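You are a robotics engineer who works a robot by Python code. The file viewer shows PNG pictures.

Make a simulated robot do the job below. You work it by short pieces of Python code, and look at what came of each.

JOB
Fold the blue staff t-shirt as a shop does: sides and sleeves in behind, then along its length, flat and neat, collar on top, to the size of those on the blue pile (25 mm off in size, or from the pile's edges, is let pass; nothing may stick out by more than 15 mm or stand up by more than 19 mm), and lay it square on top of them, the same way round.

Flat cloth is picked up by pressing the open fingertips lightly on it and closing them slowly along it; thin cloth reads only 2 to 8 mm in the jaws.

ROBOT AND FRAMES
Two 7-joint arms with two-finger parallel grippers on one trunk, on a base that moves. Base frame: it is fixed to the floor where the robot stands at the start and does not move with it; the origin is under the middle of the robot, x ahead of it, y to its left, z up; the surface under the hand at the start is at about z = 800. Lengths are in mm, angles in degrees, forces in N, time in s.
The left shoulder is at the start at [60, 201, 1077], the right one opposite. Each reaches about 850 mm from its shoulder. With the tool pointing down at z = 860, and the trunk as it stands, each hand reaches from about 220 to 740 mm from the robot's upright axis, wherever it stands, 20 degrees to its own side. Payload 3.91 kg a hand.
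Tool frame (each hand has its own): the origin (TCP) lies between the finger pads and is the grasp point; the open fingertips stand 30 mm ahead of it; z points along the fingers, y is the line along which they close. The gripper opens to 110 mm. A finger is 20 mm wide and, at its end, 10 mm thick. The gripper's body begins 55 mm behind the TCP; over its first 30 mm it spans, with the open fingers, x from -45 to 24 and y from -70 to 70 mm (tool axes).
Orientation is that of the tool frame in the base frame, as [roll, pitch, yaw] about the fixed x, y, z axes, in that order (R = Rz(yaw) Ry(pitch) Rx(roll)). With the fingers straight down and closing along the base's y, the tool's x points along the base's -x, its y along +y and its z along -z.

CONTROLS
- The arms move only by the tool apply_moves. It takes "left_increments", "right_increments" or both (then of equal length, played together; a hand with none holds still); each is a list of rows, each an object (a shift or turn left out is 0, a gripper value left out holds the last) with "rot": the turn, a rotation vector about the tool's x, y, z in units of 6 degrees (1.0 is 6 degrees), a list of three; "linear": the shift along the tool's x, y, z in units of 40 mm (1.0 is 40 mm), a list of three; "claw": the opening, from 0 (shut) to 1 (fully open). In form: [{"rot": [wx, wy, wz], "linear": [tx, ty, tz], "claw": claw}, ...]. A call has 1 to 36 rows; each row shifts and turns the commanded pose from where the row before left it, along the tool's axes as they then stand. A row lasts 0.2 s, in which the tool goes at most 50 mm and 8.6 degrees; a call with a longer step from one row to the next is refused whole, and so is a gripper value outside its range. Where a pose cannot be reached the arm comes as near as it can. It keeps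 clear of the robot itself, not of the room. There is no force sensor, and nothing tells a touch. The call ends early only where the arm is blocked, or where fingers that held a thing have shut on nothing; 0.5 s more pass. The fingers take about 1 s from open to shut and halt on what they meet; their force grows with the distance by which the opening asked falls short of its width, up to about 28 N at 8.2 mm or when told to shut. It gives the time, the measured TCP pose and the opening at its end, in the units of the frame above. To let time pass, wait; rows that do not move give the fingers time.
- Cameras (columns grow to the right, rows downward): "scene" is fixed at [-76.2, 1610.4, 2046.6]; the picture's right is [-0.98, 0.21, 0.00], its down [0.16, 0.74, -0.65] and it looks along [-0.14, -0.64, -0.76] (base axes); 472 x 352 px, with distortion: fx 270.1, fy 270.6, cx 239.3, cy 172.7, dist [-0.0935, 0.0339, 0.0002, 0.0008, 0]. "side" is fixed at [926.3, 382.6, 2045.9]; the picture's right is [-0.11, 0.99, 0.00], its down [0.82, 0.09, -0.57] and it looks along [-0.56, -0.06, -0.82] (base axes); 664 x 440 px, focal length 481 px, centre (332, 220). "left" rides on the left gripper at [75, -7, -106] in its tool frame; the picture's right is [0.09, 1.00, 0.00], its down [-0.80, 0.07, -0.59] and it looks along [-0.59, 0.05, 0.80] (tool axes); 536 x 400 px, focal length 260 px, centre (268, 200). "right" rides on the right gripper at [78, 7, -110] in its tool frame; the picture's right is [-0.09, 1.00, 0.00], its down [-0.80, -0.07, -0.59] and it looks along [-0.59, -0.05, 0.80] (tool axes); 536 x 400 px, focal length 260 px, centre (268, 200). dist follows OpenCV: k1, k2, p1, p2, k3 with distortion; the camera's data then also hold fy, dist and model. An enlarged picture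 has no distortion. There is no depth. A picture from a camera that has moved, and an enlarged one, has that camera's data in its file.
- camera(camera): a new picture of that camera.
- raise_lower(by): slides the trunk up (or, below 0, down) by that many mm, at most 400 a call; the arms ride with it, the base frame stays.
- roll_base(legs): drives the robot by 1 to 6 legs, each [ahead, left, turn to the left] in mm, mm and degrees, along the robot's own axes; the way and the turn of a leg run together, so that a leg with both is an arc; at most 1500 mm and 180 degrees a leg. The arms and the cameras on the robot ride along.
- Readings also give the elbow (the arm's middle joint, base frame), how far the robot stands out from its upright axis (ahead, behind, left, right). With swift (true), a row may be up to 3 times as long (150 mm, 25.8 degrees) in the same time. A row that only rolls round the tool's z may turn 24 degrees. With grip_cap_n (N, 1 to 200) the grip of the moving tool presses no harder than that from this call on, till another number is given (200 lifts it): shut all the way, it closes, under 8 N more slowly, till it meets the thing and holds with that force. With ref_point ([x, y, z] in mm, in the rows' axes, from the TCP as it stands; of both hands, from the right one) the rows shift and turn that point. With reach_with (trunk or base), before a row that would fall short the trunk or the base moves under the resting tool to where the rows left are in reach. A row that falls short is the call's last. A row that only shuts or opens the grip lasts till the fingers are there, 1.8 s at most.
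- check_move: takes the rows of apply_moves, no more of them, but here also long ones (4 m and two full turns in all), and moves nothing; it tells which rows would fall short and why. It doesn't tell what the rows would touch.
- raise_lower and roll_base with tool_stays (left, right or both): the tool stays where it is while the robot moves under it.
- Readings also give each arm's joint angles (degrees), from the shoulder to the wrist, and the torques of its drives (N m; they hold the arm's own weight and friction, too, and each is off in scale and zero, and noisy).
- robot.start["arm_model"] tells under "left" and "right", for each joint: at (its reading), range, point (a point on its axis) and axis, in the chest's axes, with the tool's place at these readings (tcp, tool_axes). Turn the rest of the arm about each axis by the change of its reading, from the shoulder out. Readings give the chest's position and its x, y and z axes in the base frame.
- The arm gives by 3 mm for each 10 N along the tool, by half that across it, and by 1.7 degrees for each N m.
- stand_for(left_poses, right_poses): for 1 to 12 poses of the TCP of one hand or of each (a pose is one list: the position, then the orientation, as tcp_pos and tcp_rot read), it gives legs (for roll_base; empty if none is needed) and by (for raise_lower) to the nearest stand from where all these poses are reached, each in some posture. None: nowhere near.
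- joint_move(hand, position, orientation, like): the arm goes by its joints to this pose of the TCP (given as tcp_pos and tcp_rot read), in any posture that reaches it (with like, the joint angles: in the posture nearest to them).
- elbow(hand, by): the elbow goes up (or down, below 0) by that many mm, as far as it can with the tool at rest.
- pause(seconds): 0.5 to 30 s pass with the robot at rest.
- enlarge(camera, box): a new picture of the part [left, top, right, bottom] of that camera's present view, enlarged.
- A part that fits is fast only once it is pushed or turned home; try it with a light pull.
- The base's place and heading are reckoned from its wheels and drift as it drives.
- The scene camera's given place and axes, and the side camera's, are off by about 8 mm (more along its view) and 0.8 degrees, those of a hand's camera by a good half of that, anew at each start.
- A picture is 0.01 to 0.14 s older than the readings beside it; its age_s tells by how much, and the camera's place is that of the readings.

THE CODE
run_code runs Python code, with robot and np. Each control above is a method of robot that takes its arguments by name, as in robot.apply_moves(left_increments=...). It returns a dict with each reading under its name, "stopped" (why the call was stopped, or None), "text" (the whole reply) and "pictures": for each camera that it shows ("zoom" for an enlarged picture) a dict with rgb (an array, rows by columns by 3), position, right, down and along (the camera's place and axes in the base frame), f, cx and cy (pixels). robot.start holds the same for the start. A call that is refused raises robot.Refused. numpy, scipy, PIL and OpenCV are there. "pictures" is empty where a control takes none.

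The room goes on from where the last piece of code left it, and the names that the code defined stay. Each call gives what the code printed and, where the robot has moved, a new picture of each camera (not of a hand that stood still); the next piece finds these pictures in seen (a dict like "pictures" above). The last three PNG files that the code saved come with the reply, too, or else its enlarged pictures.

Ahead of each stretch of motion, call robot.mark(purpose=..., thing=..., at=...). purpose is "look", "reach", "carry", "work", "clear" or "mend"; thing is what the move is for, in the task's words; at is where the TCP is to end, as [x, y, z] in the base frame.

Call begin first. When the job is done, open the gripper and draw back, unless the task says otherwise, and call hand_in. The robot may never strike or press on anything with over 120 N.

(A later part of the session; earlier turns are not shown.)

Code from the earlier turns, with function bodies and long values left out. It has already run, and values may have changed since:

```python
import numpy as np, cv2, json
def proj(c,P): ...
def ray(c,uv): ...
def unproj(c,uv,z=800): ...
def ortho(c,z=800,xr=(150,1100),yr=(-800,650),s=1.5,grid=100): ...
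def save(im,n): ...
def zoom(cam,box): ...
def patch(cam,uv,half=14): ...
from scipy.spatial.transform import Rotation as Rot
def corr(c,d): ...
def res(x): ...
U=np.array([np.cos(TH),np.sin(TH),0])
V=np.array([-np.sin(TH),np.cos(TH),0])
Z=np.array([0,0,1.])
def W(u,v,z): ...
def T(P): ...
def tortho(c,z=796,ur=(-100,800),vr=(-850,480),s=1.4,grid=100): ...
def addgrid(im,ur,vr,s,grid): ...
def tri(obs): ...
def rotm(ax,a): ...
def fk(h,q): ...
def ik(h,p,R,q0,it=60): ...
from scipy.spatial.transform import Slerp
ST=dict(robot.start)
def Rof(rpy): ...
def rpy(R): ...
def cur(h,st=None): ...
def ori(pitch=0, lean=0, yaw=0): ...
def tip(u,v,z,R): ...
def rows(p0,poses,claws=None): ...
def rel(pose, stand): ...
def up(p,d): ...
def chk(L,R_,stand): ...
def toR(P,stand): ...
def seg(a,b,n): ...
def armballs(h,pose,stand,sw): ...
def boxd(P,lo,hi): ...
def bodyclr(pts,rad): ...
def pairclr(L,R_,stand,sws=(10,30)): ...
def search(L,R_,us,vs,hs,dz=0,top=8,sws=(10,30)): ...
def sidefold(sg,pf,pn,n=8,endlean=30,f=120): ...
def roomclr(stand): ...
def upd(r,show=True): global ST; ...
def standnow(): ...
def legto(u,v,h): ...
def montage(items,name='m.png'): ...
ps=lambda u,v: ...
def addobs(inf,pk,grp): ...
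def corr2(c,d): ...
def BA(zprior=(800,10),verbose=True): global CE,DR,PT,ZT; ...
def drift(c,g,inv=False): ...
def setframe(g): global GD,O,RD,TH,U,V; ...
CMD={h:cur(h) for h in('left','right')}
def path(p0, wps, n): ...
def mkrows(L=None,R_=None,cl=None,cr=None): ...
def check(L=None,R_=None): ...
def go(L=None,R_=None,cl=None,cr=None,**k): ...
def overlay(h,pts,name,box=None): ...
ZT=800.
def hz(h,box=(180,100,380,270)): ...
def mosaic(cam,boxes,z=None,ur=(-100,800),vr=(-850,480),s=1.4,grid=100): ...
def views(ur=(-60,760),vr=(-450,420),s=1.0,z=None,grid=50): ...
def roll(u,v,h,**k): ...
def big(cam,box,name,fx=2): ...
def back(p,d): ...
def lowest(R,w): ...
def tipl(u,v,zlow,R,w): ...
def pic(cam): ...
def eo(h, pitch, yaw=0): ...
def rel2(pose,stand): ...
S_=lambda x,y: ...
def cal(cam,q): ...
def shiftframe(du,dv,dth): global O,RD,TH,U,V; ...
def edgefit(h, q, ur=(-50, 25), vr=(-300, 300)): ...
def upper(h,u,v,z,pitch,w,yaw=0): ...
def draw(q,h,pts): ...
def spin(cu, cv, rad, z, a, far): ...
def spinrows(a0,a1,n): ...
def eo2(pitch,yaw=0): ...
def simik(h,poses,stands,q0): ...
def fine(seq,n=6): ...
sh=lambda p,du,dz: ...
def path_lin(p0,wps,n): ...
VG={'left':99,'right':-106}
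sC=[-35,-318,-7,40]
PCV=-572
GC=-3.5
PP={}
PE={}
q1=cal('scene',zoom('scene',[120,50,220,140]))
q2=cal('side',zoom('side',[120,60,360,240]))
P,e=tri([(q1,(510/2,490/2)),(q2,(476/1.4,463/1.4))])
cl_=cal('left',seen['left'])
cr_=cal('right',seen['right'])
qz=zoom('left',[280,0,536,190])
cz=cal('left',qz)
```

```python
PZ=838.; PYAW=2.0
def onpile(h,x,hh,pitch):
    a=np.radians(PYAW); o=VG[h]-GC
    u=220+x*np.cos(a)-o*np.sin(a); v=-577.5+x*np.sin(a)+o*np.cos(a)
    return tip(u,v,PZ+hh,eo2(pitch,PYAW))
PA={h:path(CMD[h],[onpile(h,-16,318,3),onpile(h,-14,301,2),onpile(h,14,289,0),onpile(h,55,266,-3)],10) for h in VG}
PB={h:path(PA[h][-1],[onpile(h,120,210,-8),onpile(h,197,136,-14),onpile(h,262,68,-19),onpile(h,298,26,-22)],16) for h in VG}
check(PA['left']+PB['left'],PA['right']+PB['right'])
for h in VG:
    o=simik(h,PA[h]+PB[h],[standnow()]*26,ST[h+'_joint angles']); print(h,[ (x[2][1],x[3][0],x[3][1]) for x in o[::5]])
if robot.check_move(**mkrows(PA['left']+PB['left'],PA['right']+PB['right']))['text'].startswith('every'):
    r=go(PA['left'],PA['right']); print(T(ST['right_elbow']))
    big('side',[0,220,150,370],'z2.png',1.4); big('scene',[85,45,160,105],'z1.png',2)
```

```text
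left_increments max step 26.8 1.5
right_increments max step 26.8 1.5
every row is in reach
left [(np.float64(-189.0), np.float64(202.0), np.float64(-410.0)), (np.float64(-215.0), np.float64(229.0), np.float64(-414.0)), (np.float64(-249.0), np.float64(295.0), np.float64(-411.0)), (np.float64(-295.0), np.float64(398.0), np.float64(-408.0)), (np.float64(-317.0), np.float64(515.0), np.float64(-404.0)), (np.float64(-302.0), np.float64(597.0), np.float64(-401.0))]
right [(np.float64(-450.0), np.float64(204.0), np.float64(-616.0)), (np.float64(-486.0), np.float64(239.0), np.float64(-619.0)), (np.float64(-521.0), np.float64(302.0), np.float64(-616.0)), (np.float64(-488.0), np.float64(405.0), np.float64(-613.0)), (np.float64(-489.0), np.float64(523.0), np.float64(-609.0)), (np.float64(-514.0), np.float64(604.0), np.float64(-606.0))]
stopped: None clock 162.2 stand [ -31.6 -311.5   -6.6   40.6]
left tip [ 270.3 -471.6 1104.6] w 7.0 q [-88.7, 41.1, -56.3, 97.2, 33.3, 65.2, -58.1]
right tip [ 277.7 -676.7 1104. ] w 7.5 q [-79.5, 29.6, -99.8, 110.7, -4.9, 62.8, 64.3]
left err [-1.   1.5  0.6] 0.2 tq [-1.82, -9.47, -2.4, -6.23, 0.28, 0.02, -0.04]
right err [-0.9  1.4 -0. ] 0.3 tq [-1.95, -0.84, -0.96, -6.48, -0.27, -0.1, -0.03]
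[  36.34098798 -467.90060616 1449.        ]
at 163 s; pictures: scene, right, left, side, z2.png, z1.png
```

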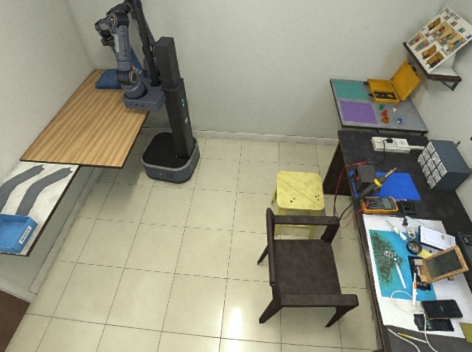

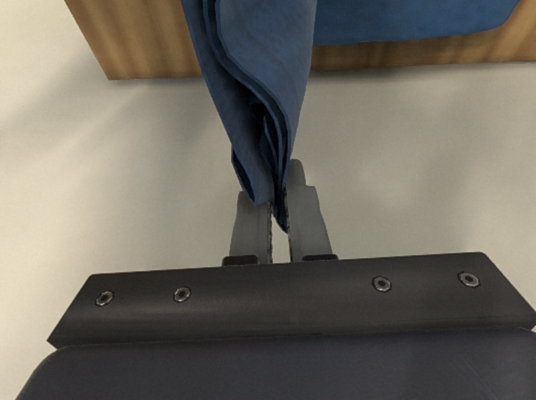

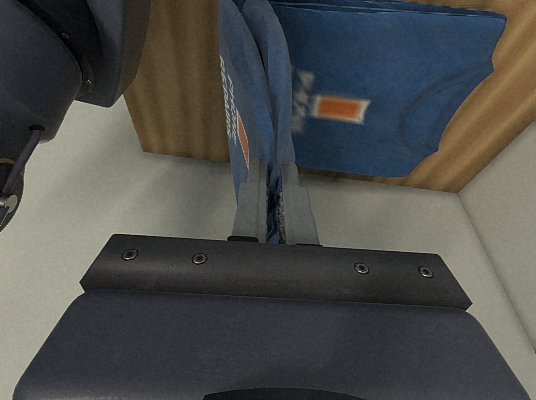

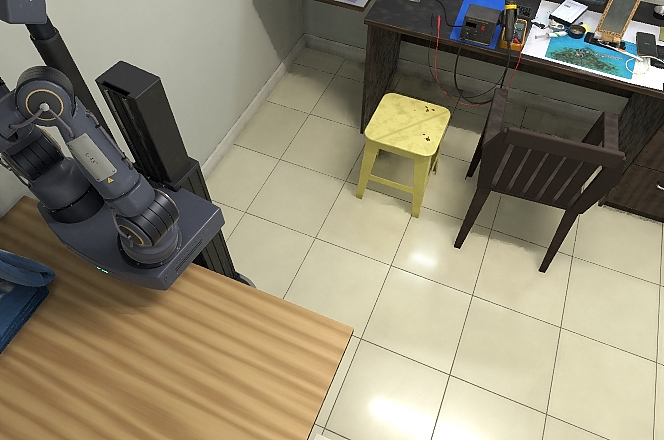

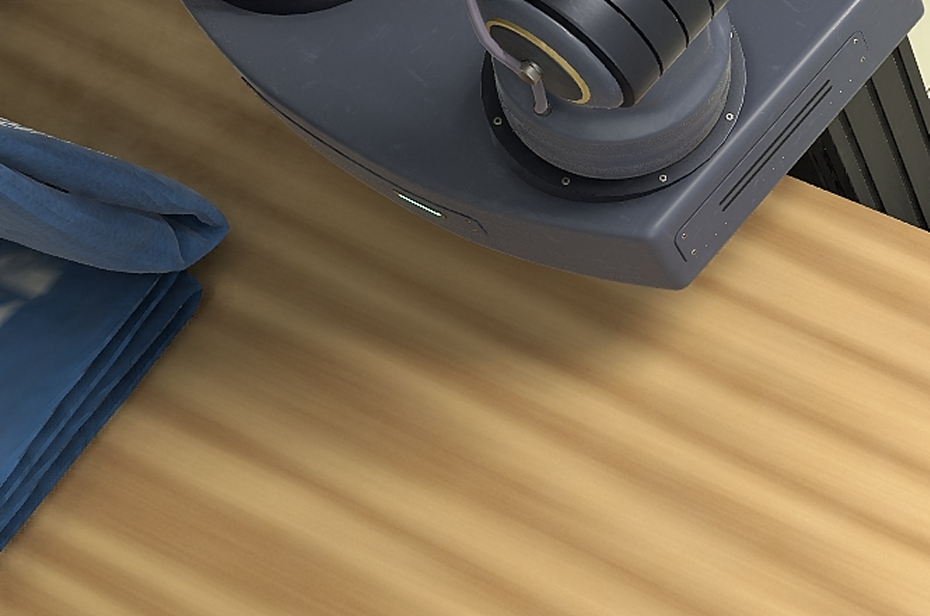

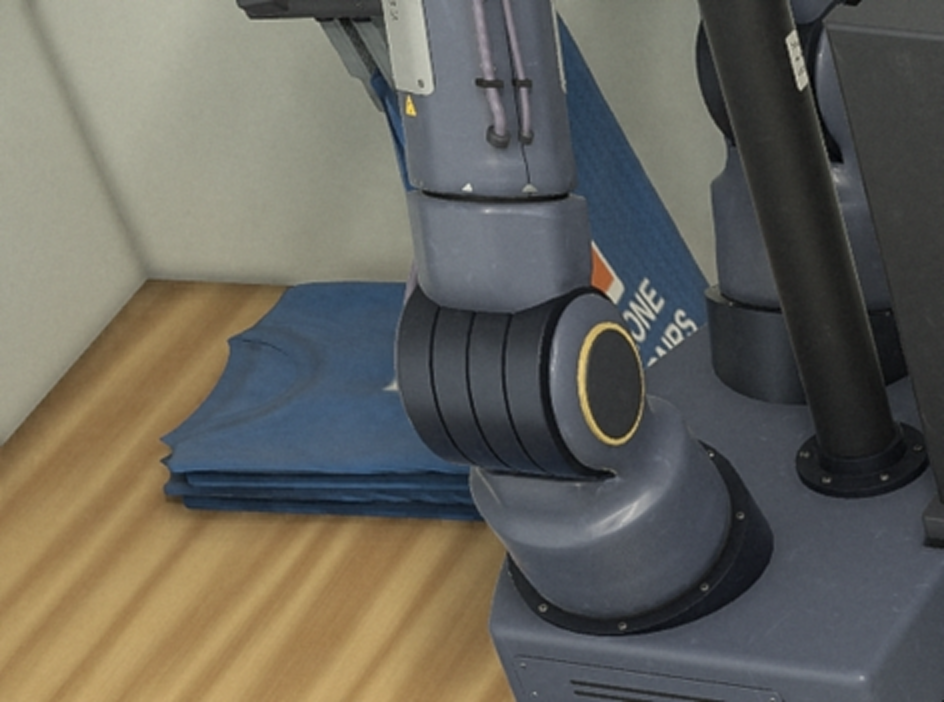

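```python
PB={h:path(CMD[h],[onpile(h,120,217,-8),onpile(h,197,144,-14),onpile(h,258,76,-19),onpile(h,284,42,-21)],14) for h in VG}
check(PB['left'],PB['right'])
if robot.check_move(**mkrows(PB['left'],PB['right']))['text'].startswith('every'):
    r=go(PB['left'],PB['right']); print(T(ST['right_elbow']))
    big('side',[0,220,150,370],'z2.png',1.4); big('scene',[85,45,160,105],'z1.png',2)
    save(tortho(cal('left',pic('left')),z=845,ur=(150,640),vr=(-760,-360),s=0.7,grid=50),'t1.png')
```

```text
left_increments max step 28.8 1.6
right_increments max step 28.8 1.6
every row is in reach
stopped: None clock 167.1 stand [ -31.6 -311.5   -6.6   41. ]
left tip [ 500.2 -464.5  880.6] w 7.0 q [-33.4, 82.5, -40.4, 45.5, 45.5, 81.0, -72.9]
right tip [ 507.4 -669.6  880.9] w 7.5 q [-16.9, 77.2, -54.4, 49.6, 12.9, 79.6, 68.8]
left err [0.  0.6 0.5] 0.2 tq [-6.83, -20.4, -1.47, -5.52, 0.34, 0.42, 0.04]
right err [-0.   0.5  0.9] 0.1 tq [-6.96, -18.63, -2.98, -4.95, -0.43, 0.15, -0.04]
[ 320.67355235 -491.15985894 1220.        ]
at 167 s; pictures: scene, right, left, side, z2.png, z1.png, t1.png
```

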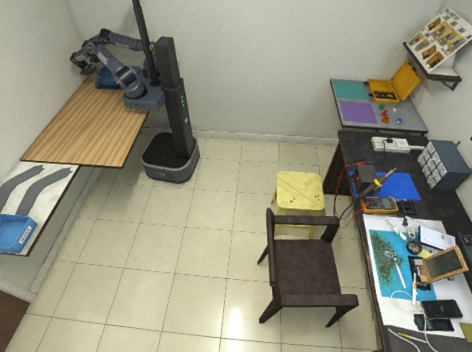

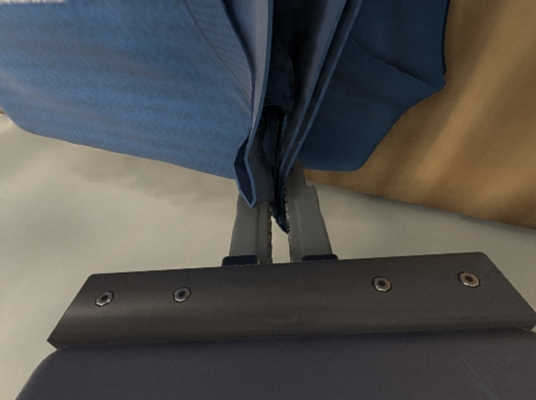

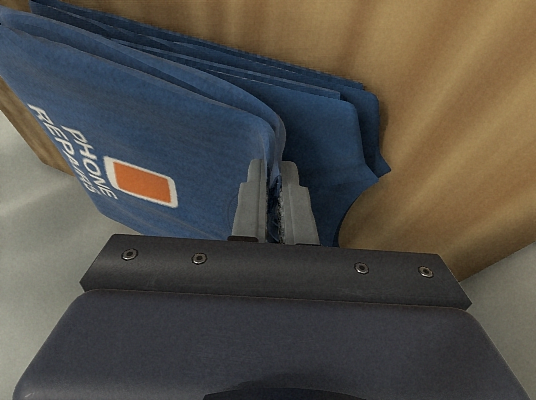

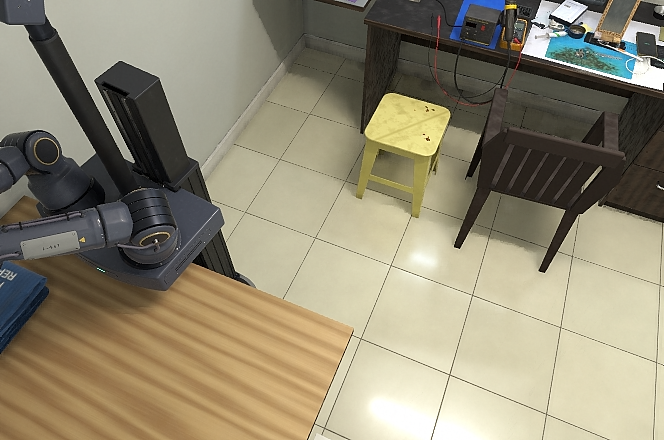

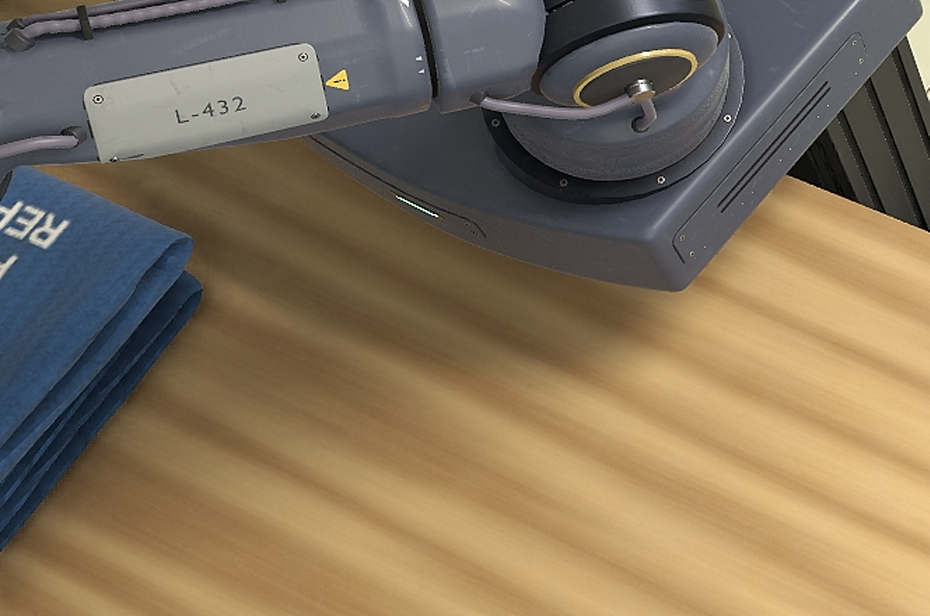

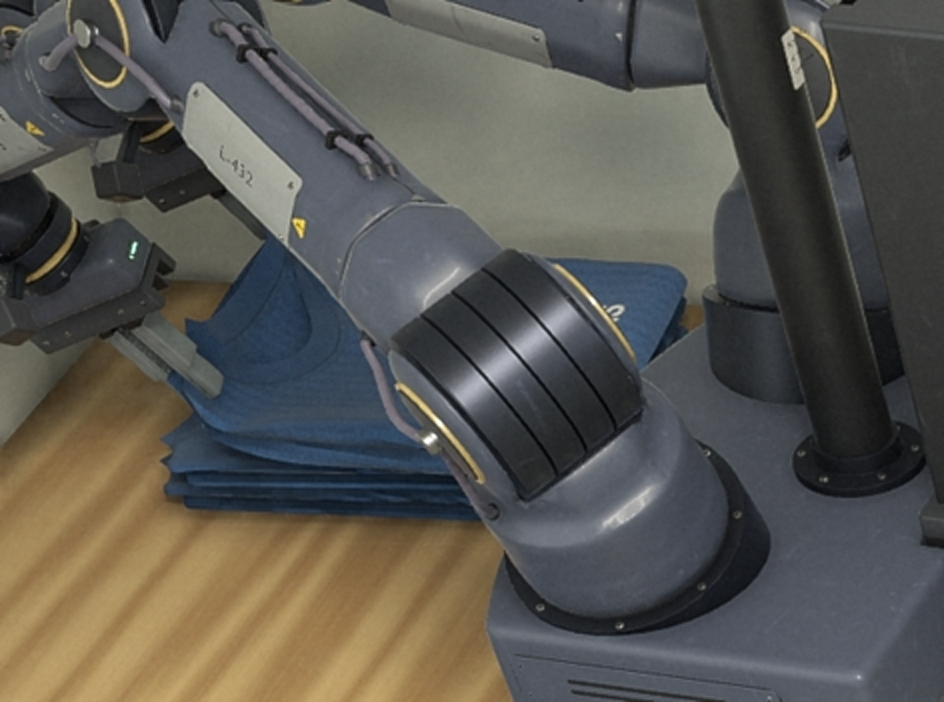

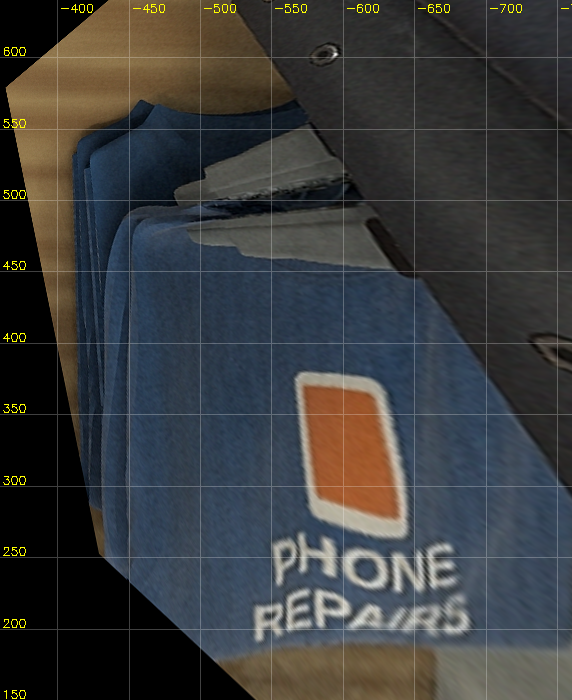

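```python
qd_=zoom('side',[0,245,90,335]); cd_=cal('side',qd_); save(cv2.resize(qd_['rgb'],None,fx=1.4,fy=1.4,interpolation=cv2.INTER_CUBIC),'z2.png')
save(np.hstack([tortho(cd_,z=zz,ur=(170,420),vr=(-660,-390),s=0.55,grid=25) for zz in(835,855)]),'t2.png')
cl_=cal('left',seen['left']); cr_=cal('right',seen['right']); print(T(cl_['position']).round(),T(cr_['position']).round())
for zz in(850,858,866): print(zz,'near edge',[T(unproj(cl_,p,zz))[:2].round() for p in((25,105),(70,172),(100,212))],'right edge',[T(unproj(cr_,p,zz))[:2].round() for p in((25,131),(130,154),(230,178))])
print('pile right edge',[T(unproj(cr_,p,835))[:2].round() for p in((310,171),(355,170))])
```

```text
[ 530. -344.  993.] [ 543. -558.  980.]
850 near edge [array([ 197., -535.]), array([ 193., -645.]), array([ 198., -742.])] right edge [array([ 200., -725.]), array([ 346., -722.]), array([ 453., -722.])]
858 near edge [array([ 216., -525.]), array([ 212., -628.]), array([ 217., -720.])] right edge [array([ 221., -715.]), array([ 358., -712.]), array([ 458., -712.])]
866 near edge [array([ 234., -514.]), array([ 230., -611.]), array([ 235., -698.])] right edge [array([ 243., -705.]), array([ 370., -702.]), array([ 464., -702.])]
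pile right edge [array([ 518., -709.]), array([ 551., -698.])]
at 167 s; pictures: z2.png, t2.png
```

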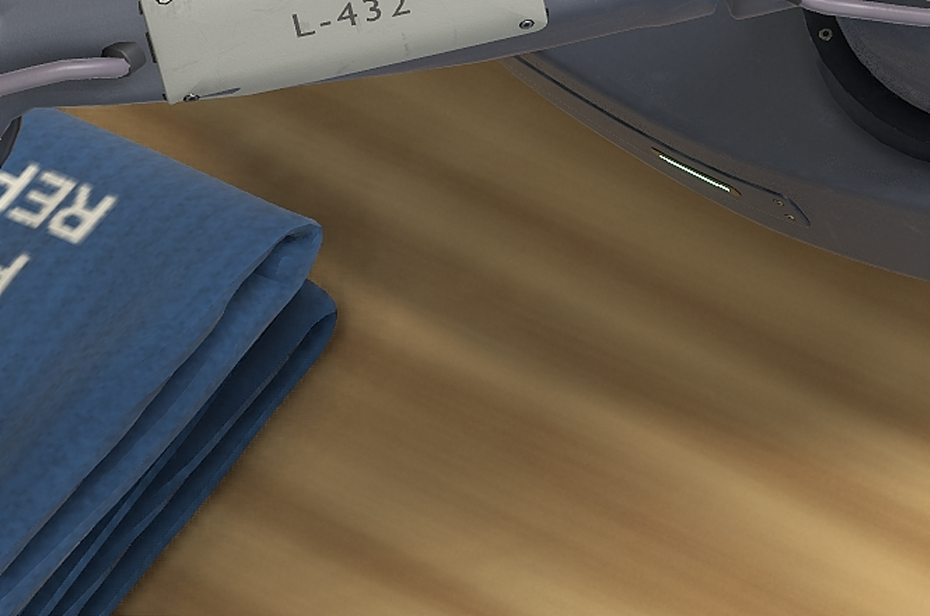

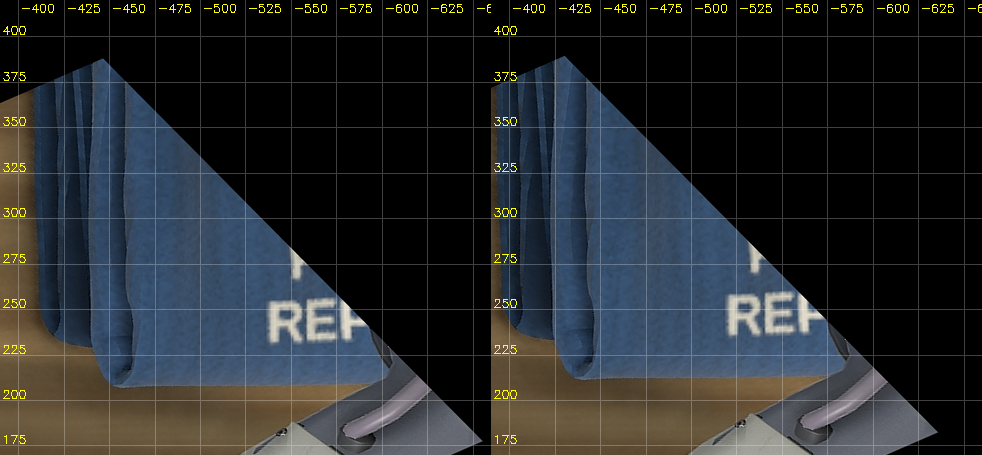

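```python
W1=[(290,32,-22),(296,21,-22),(299,15,-22)]
W2=[(299,15,-22),(300,16,-22),(304,18,-20),(312,21,-16),(323,23,-11),(336,24,-5),(350,25,0),(362,28,4),(366,48,5),(360,80,5),(345,112,5),(330,135,5)]
P1_={h:[onpile(h,*w) for w in W1] for h in VG}; P2_={h:[onpile(h,*w) for w in W2] for h in VG}
cl=[0.2,0.25,0.32]+[0.36]*9
check(P1_['left']+P2_['left'],P1_['right']+P2_['right'])
if robot.check_move(**mkrows(P1_['left']+P2_['left'],P1_['right']+P2_['right']))['text'].startswith('every'):
    r=go(P1_['left'],P1_['right'])
    robot.mark(purpose='clear',thing='blue staff t-shirt on the blue pile',at=[float(x) for x in P2_['left'][-1][0]])
    r=go(P2_['left'],P2_['right'],cl,cl)
    big('scene',[85,45,160,105],'z1.png',2)
    save(np.hstack([tortho(cal(h,pic(h)),z=855,ur=(150,640),vr=(-760,-390),s=0.7,grid=50) for h in VG]),'t1.png')
```

```text
left_increments max step 35.3 6.0
right_increments max step 35.3 6.0
every row is in reach
stopped: None clock 168.4 stand [ -31.6 -311.5   -6.6   41.1]
left tip [ 514.5 -464.   856. ] w 7.8 q [-28.9, 87.7, -39.5, 36.4, 45.2, 83.3, -71.0]
right tip [ 521.7 -669.1  855.3] w 8.4 q [-12.4, 82.5, -53.4, 39.8, 13.2, 83.5, 70.7]
left err [-0.7  0.6  2.9] 0.2 tq [-5.54, -18.6, -1.74, -4.85, -0.11, -0.16, -0.03]
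right err [-0.6  0.5  2.2] 0.3 tq [-6.38, -17.99, -2.04, -4.73, -0.21, -0.14, -0.04]
stopped: None clock 176.7 stand [ -31.6 -311.5   -6.6   41.1]
left tip [ 545.5 -462.4  973.2] w 39.1 q [-47.1, 69.0, -48.0, 62.0, 41.8, 60.6, -78.4]
right tip [ 552.2 -667.4  973.9] w 39.4 q [-27.3, 60.6, -56.7, 67.1, 16.2, 57.1, 68.9]
left err [-0.7  1.1  0.2] 0.2 tq [-6.19, -18.13, -2.66, -5.77, 0.24, -0.13, -0.01]
right err [-1.2  1.1  0.9] 0.1 tq [-6.46, -16.37, -3.14, -5.37, -0.24, -0.25, 0.01]
at 177 s; pictures: scene, right, left, side, z1.png, t1.png
```

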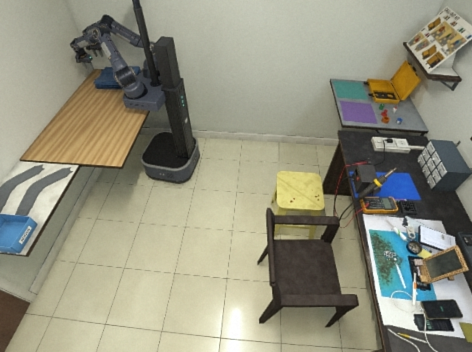

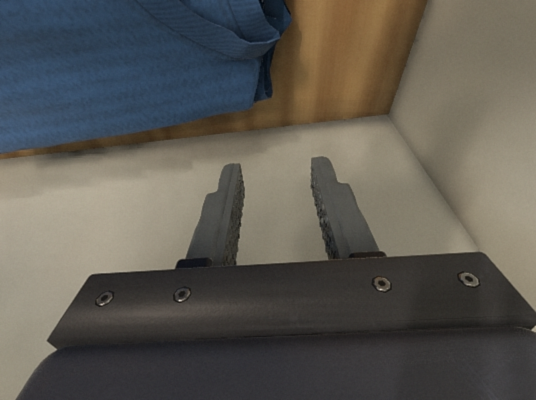

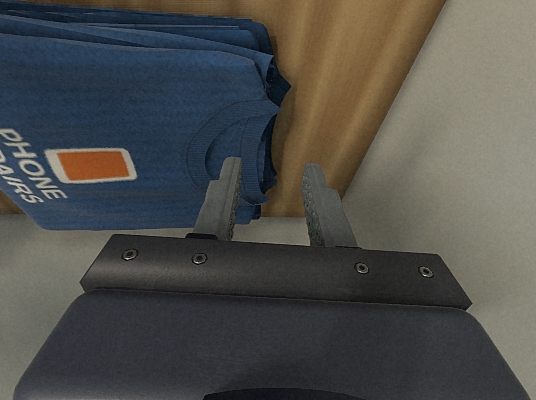

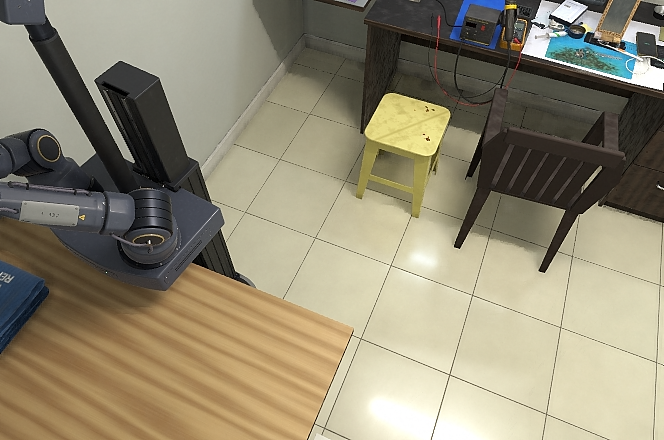

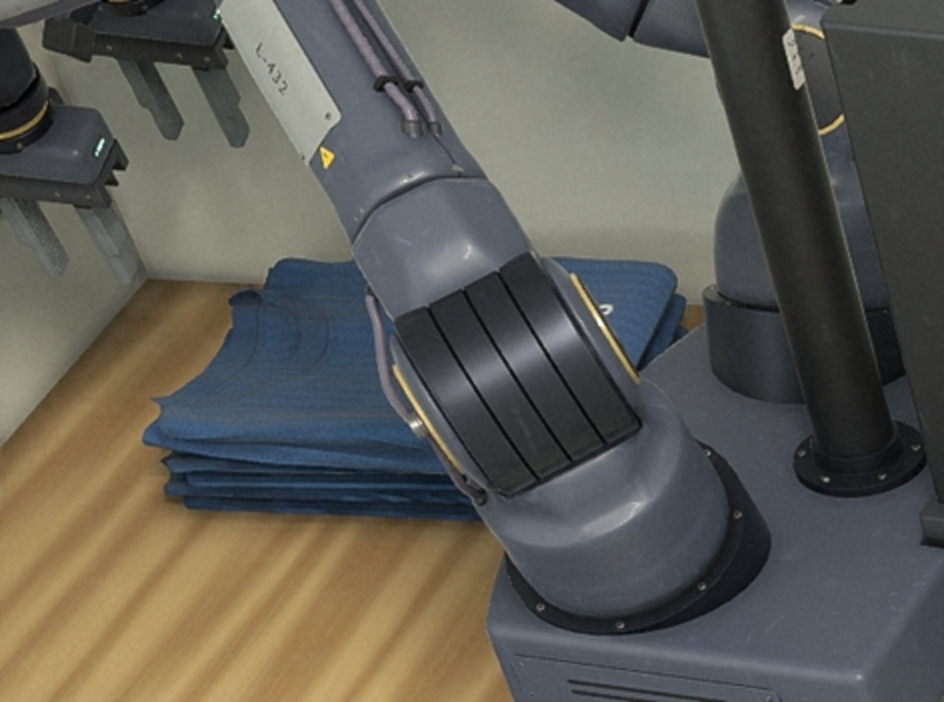

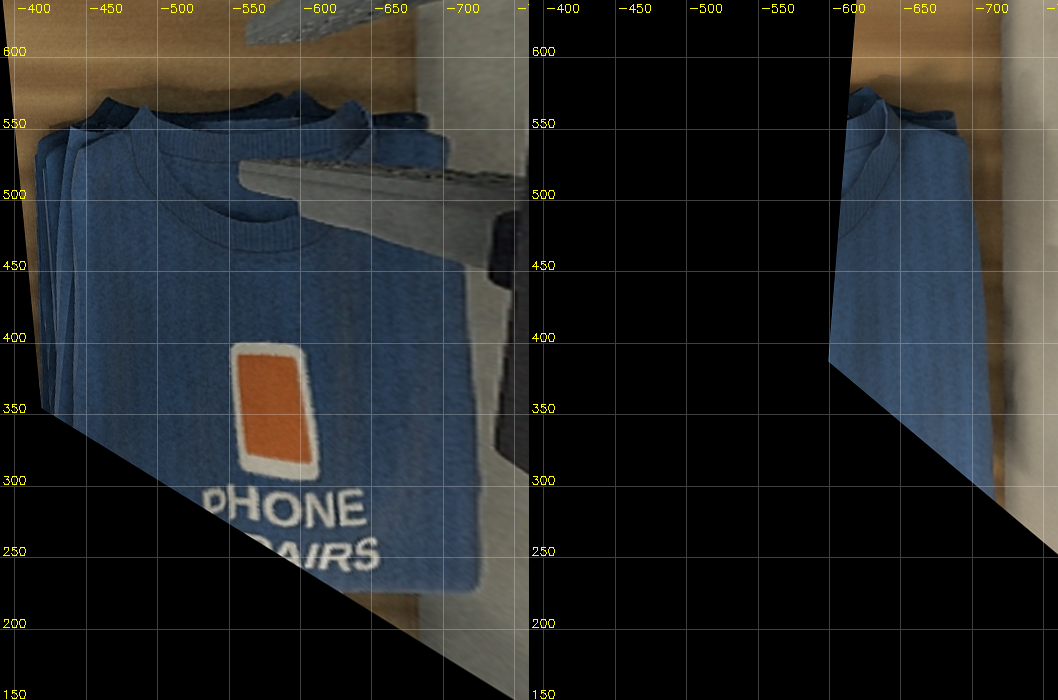

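```python
qa=zoom('left',[170,10,330,130]); qb=zoom('right',[190,0,340,112]); qc=zoom('left',[190,130,330,235]); qe=zoom('left',[0,0,280,209])
save(np.vstack([np.hstack([qa['rgb'],qb['rgb']]),np.hstack([qc['rgb'],qe['rgb']])]),'m.png')
qs_=zoom('scene',[88,62,136,98]); save(cv2.resize(qs_['rgb'],None,fx=2.4,fy=2.4,interpolation=cv2.INTER_CUBIC),'z1.png')
qd_=zoom('side',[0,255,100,365]); save(cv2.resize(qd_['rgb'][:,:400],None,fx=2,fy=2,interpolation=cv2.INTER_CUBIC),'z2.png')
```

```text
at 177 s; pictures: m.png, z1.png, z2.png
```

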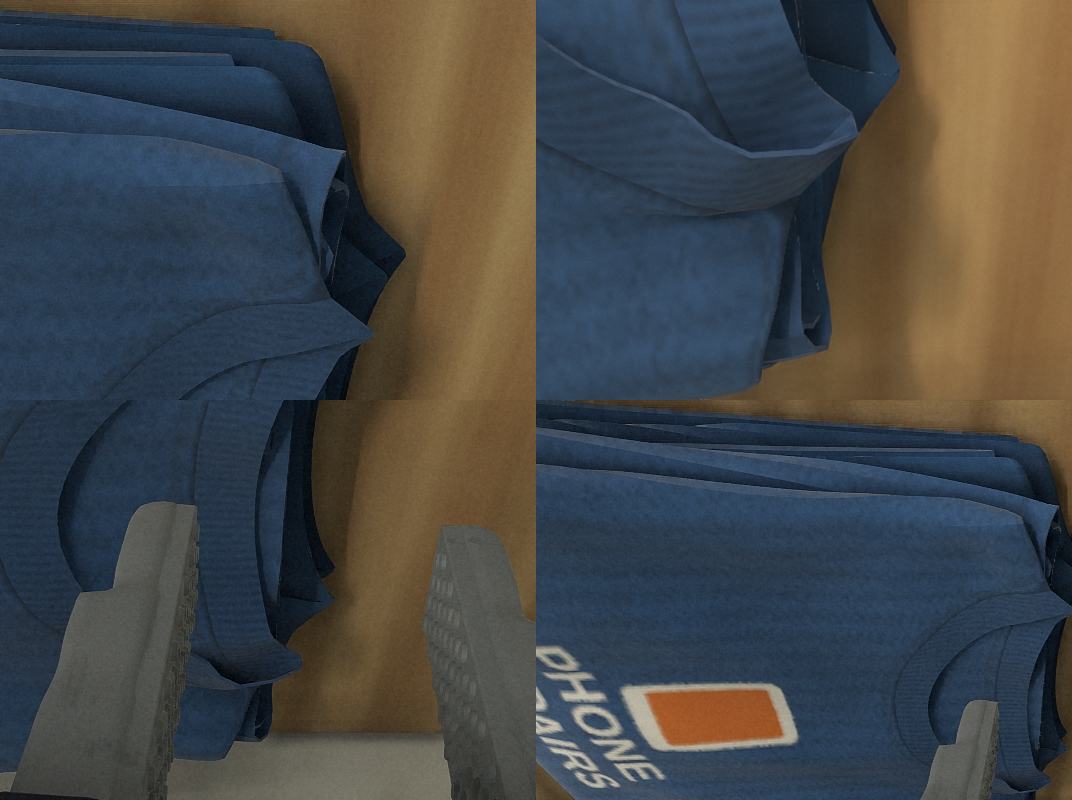

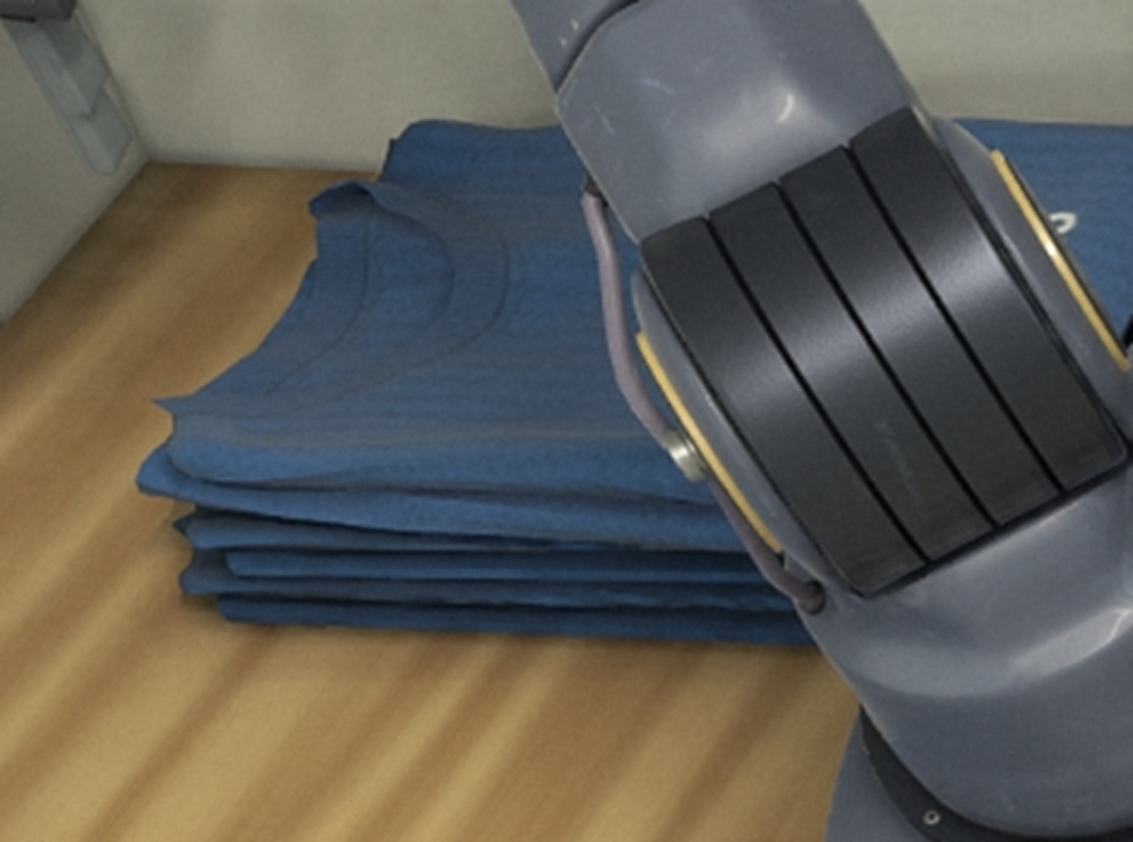

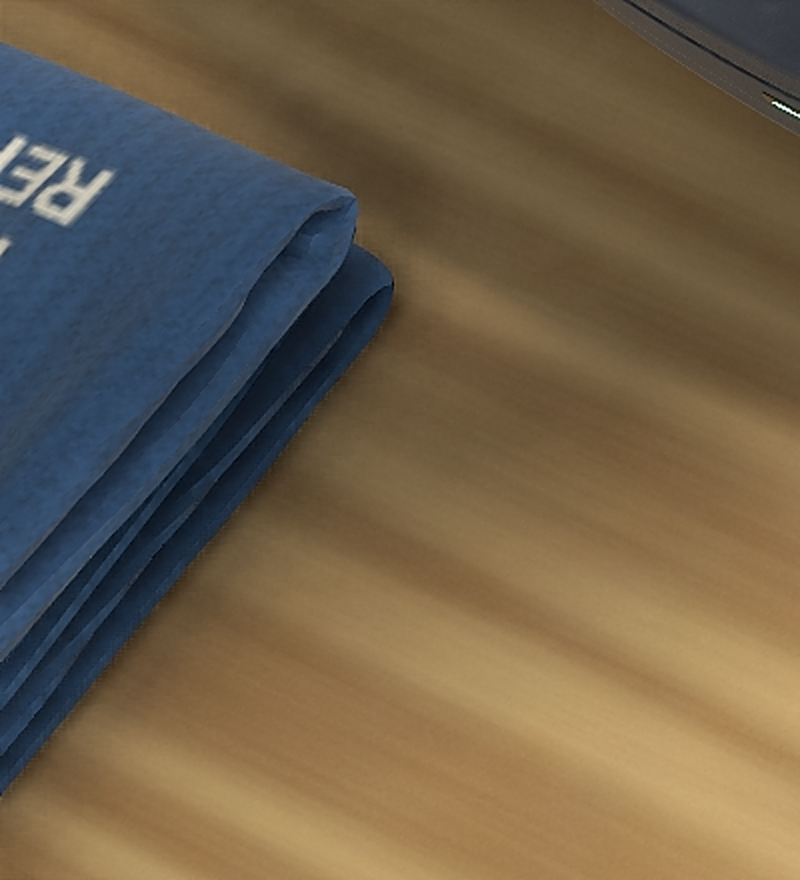

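```python
ca,cb,cc,ce=cal('left',qa),cal('right',qb),cal('left',qc),cal('left',qe); cs_=cal('scene',qs_); cd_=cal('side',qd_)
S_=lambda x,y:(cs_,(x/2.4,y/2.4))
for n,o in(('collar tip L',[(ca,(373,336)),S_(152,401)]),('shoulder L',[(ca,(283,172)),S_(169,458)]),('neck/shoulder L',[(ca,(331,299)),S_(174,418)]),('hem L',[(ca,(345,151)),S_(138,481)]),
 ('collar tip R',[(cb,(322,135)),(cc,(302,262)),S_(310,205)]),('collar R top',[(cb,(214,153)),(cc,(228,288)),S_(352,182)]),('shoulder R',[(cb,(226,378)),(cc,(222,358)),S_(408,127)]),('hem R',[(cb,(294,348)),(cc,(265,341)),S_(388,142)]),
 ('front neck',[(cc,(58,115)),S_(453,275)]),('pile collar L',[(ca,(388,277)),S_(174,524)]),('pile hem L',[(ca,(232,56)),S_(226,560)])):
    P,e=tri(o); print(n,T(P).round(1),[x.tolist() for x in e])
# height of the top by matching the left camera with the scene camera along the left edge of the chest
poly=np.array([(169,458),(195,478),(260,481),(400,483),(520,490),(700,500)])/2.4; pp=np.vstack([seg(a,b,30) for a,b in zip(poly[:-1],poly[1:])])
for p in[(250,152),(180,137),(100,132),(10,129)]:
    zs=np.arange(830,900,0.5); d=[np.linalg.norm(pp-proj(cs_,unproj(ca,p,z_)),axis=1).min() for z_ in zs]; i=np.argmin(d); print('chest edge',T(unproj(ca,p,zs[i])).round(),round(d[i],1))
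```

```text
collar tip L [ 565.9 -494.4  853.2] [[-5.4, 5.3], [-1.8, 1.5]]
shoulder L [ 534.  -445.2  860.2] [[-7.6, 7.6], [-2.3, 1.7]]
neck/shoulder L [ 551.5 -482.7  853.8] [[-5.3, 5.4], [-1.7, 1.5]]
hem L [ 549.8 -442.8  851.2] [[-10.0, 8.8], [-3.1, 1.8]]
collar tip R [ 569.9 -640.7  851.6] [[-6.1, 9.3], [-3.0, 2.5], [-2.9, 2.3]]
collar R top [ 543.5 -636.6  866.3] [[-13.6, 9.4], [4.2, -1.0], [-1.7, 0.7]]
shoulder R [ 543.2 -689.3  862.4] [[-3.3, 1.2], [2.0, -1.7], [0.1, -0.5]]
hem R [ 560.7 -692.5  851.4] [[-8.2, 12.4], [-0.7, -1.9], [-3.2, 1.7]]
front neck [ 480.8 -573.   857.3] [[-11.1, 25.4], [-3.3, 9.0]]
pile collar L [ 580.5 -501.1  798.9] [[4.0, -3.7], [2.0, -1.0]]
pile hem L [ 520.3 -431.2  827. ] [[-7.7, 8.0], [-2.5, 1.7]]
chest edge [ 527. -437.  866.] 2.3
chest edge [ 510. -437.  859.] 0.3
chest edge [ 491. -438.  858.] 0.3
chest edge [ 469. -439.  858.] 0.4
at 177 s; pictures: none, as the robot has not moved
```

```python
HL=T(unproj(ca,(345,151),851)); HR=T(unproj(cb,(294,348),851)); print(HL.round(1),HR.round(1),T(unproj(ca,(283,172),859)).round(1),T(unproj(cb,(226,378),861)).round(1))
print('hem edge L',[T(unproj(ca,p,851)).round() for p in((346,190),(338,240))],'R',[T(unproj(cb,p,851)).round() for p in((285,315),(278,260))])
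def eo3(pitch): return rotm(Z,np.radians(2))@rotm(V,np.radians(-pitch))@rotm(U,np.radians(-12))@ori(0,0,-90)
TG={'left':(HL[0]+7-22.7,HL[1]-12),'right':(HR[0]+7-22.7,HR[1]+11)}
PP={h:path(CMD[h],[tip(TG[h][0]+3,TG[h][1],890,eo3(-13)),tip(TG[h][0],TG[h][1],853,eo3(-15))],9) for h in VG}
PQ={h:[tip(*TG[h],z_,eo3(p_)) for z_,p_ in((852.8,-16),(852.6,-17),(852.4,-18),(852.2,-19),(852,-20),(852,-20))] for h in VG}
check(PP['left']+PQ['left'],PP['right']+PQ['right'])
if robot.check_move(**mkrows(PP['left']+PQ['left'],PP['right']+PQ['right']))['text'].startswith('every'):
    robot.mark(purpose='mend',thing='hem of the blue staff t-shirt, showing past the shoulders',at=[float(x) for x in PP['left'][-1][0]])
    r=go(PP['left'],PP['right'],0.43,0.43)
    qa2=zoom('left',[180,90,380,240]); qb2=zoom('right',[180,90,380,240]); save(np.hstack([qa2['rgb'],qb2['rgb']]),'m.png'); big('scene',[85,55,140,98],'z1.png',2)
```

```text
[ 552.1 -440.4  851. ] [ 563.1 -689.4  851. ] [ 535.9 -443.6  859. ] [ 544.1 -689.9  861. ]
hem edge L [array([ 554., -450.,  851.]), array([ 553., -464.,  851.])] R [array([ 561., -680.,  851.]), array([ 560., -666.,  851.])]
left_increments max step 16.4 3.5
right_increments max step 16.5 3.5
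every row is in reach
stopped: None clock 179.1 stand [ -31.6 -311.5   -6.6   40.8]
left tip [ 536.2 -451.5  852.9] w 47.3 q [-31.2, 86.4, -42.4, 39.6, 42.9, 77.5, -73.0]
right tip [ 546.3 -677.7  854.1] w 47.3 q [-10.4, 80.1, -51.2, 39.8, 15.3, 77.9, 70.2]
left err [-0.4  0.9 -0. ] 0.3 tq [-7.49, -21.38, -1.75, -5.19, 0.24, 0.27, 0.0]
right err [-1.2  0.7  1.2] 0.1 tq [-7.38, -20.25, -2.35, -4.89, -0.29, 0.18, -0.06]
at 179 s; pictures: scene, right, left, side, m.png, z1.png
```

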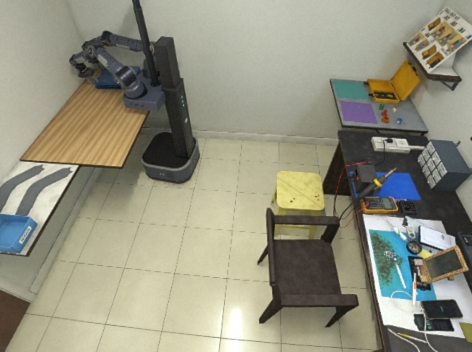

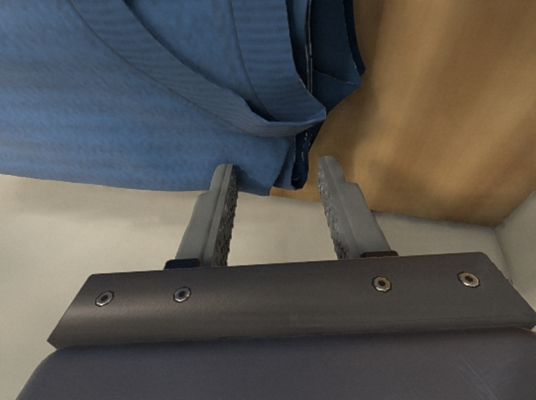

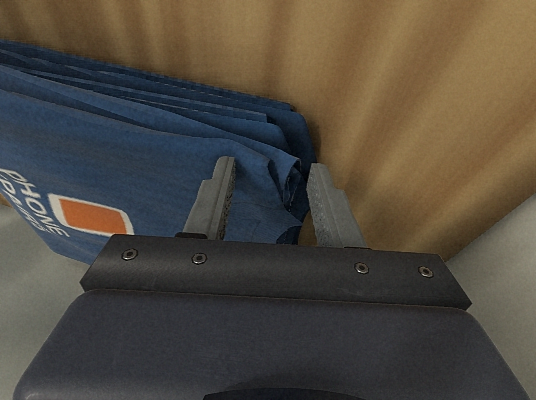

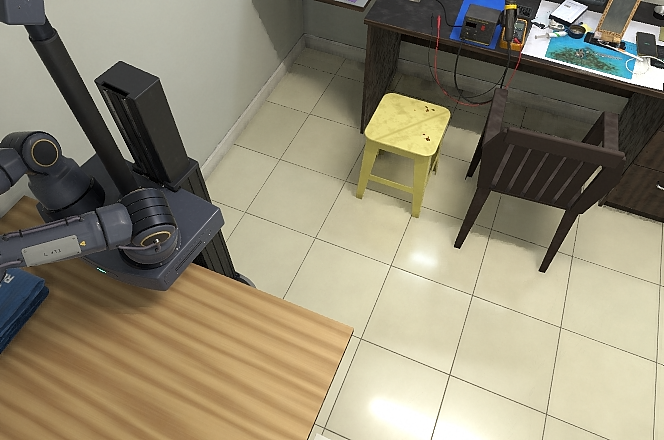

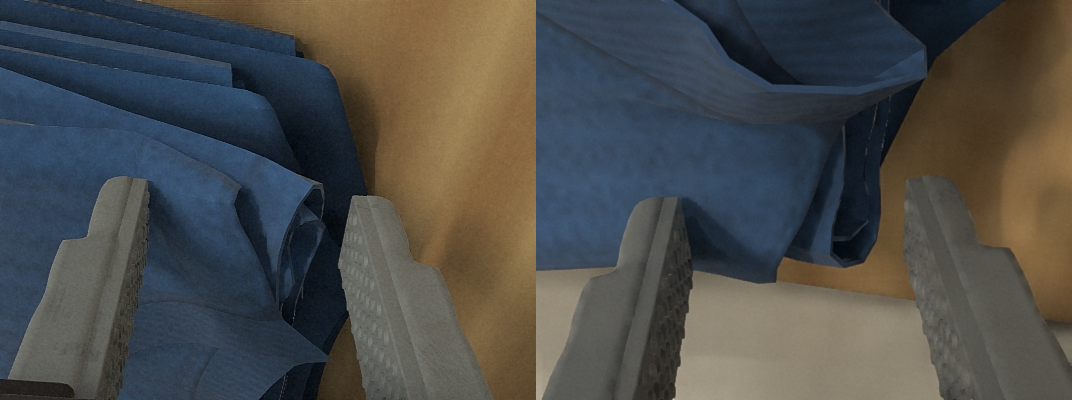

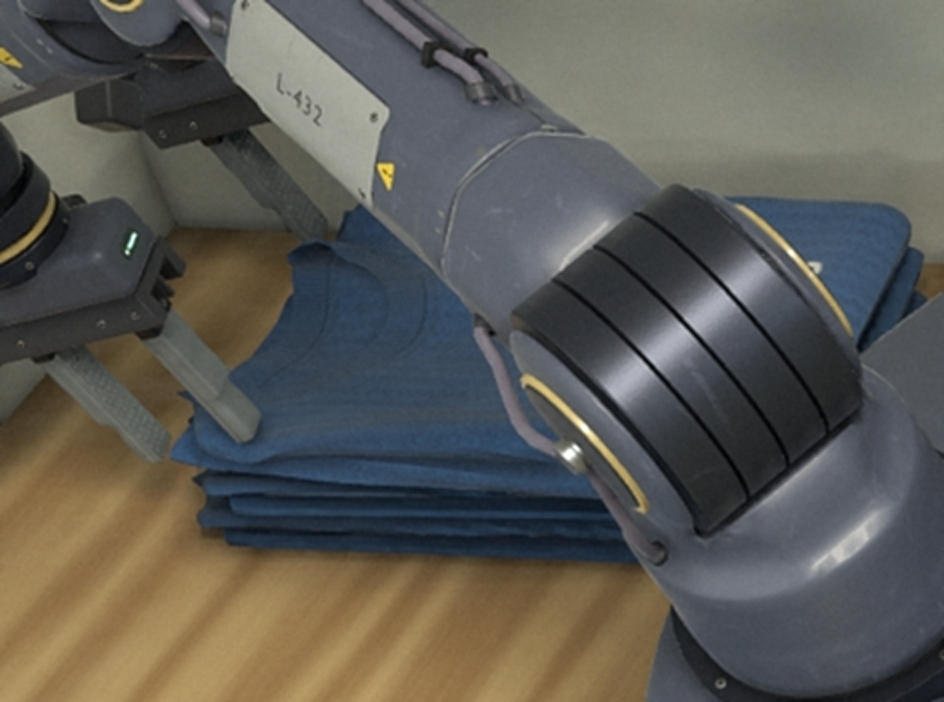

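```python
PQ['right']=[up(p,-1) for p in PQ['right']]
cl=[0.39,0.35,0.31,0.27,0.235,0.235]
r=go(PQ['left'],PQ['right'],cl,cl)
qa2=zoom('left',[180,90,380,240]); qb2=zoom('right',[180,90,380,240]); save(np.hstack([qa2['rgb'],qb2['rgb']]),'m.png'); big('scene',[85,55,140,98],'z1.png',2)
qd2=zoom('side',[0,255,100,365]); save(cv2.resize(qd2['rgb'][:,:400],None,fx=2,fy=2,interpolation=cv2.INTER_CUBIC),'z2.png')
```

```text
stopped: None clock 180.4 stand [ -31.6 -311.5   -6.6   40.8]
left tip [ 537.2 -451.6  852. ] w 26.1 q [-26.4, 90.4, -41.4, 28.5, 42.8, 86.1, -68.9]
right tip [ 547.1 -678.   851.5] w 25.5 q [-5.8, 85.0, -51.2, 26.7, 14.3, 89.0, 71.3]
left err [0.7 0.7 0. ] 0.3 tq [-8.01, -21.96, -1.08, -5.05, 0.37, 0.29, -0.02]
right err [-0.2  0.5  0.4] 0.3 tq [-7.64, -21.1, -1.84, -4.72, -0.31, 0.27, -0.01]
at 180 s; pictures: scene, right, left, side, m.png, z1.png, z2.png
```

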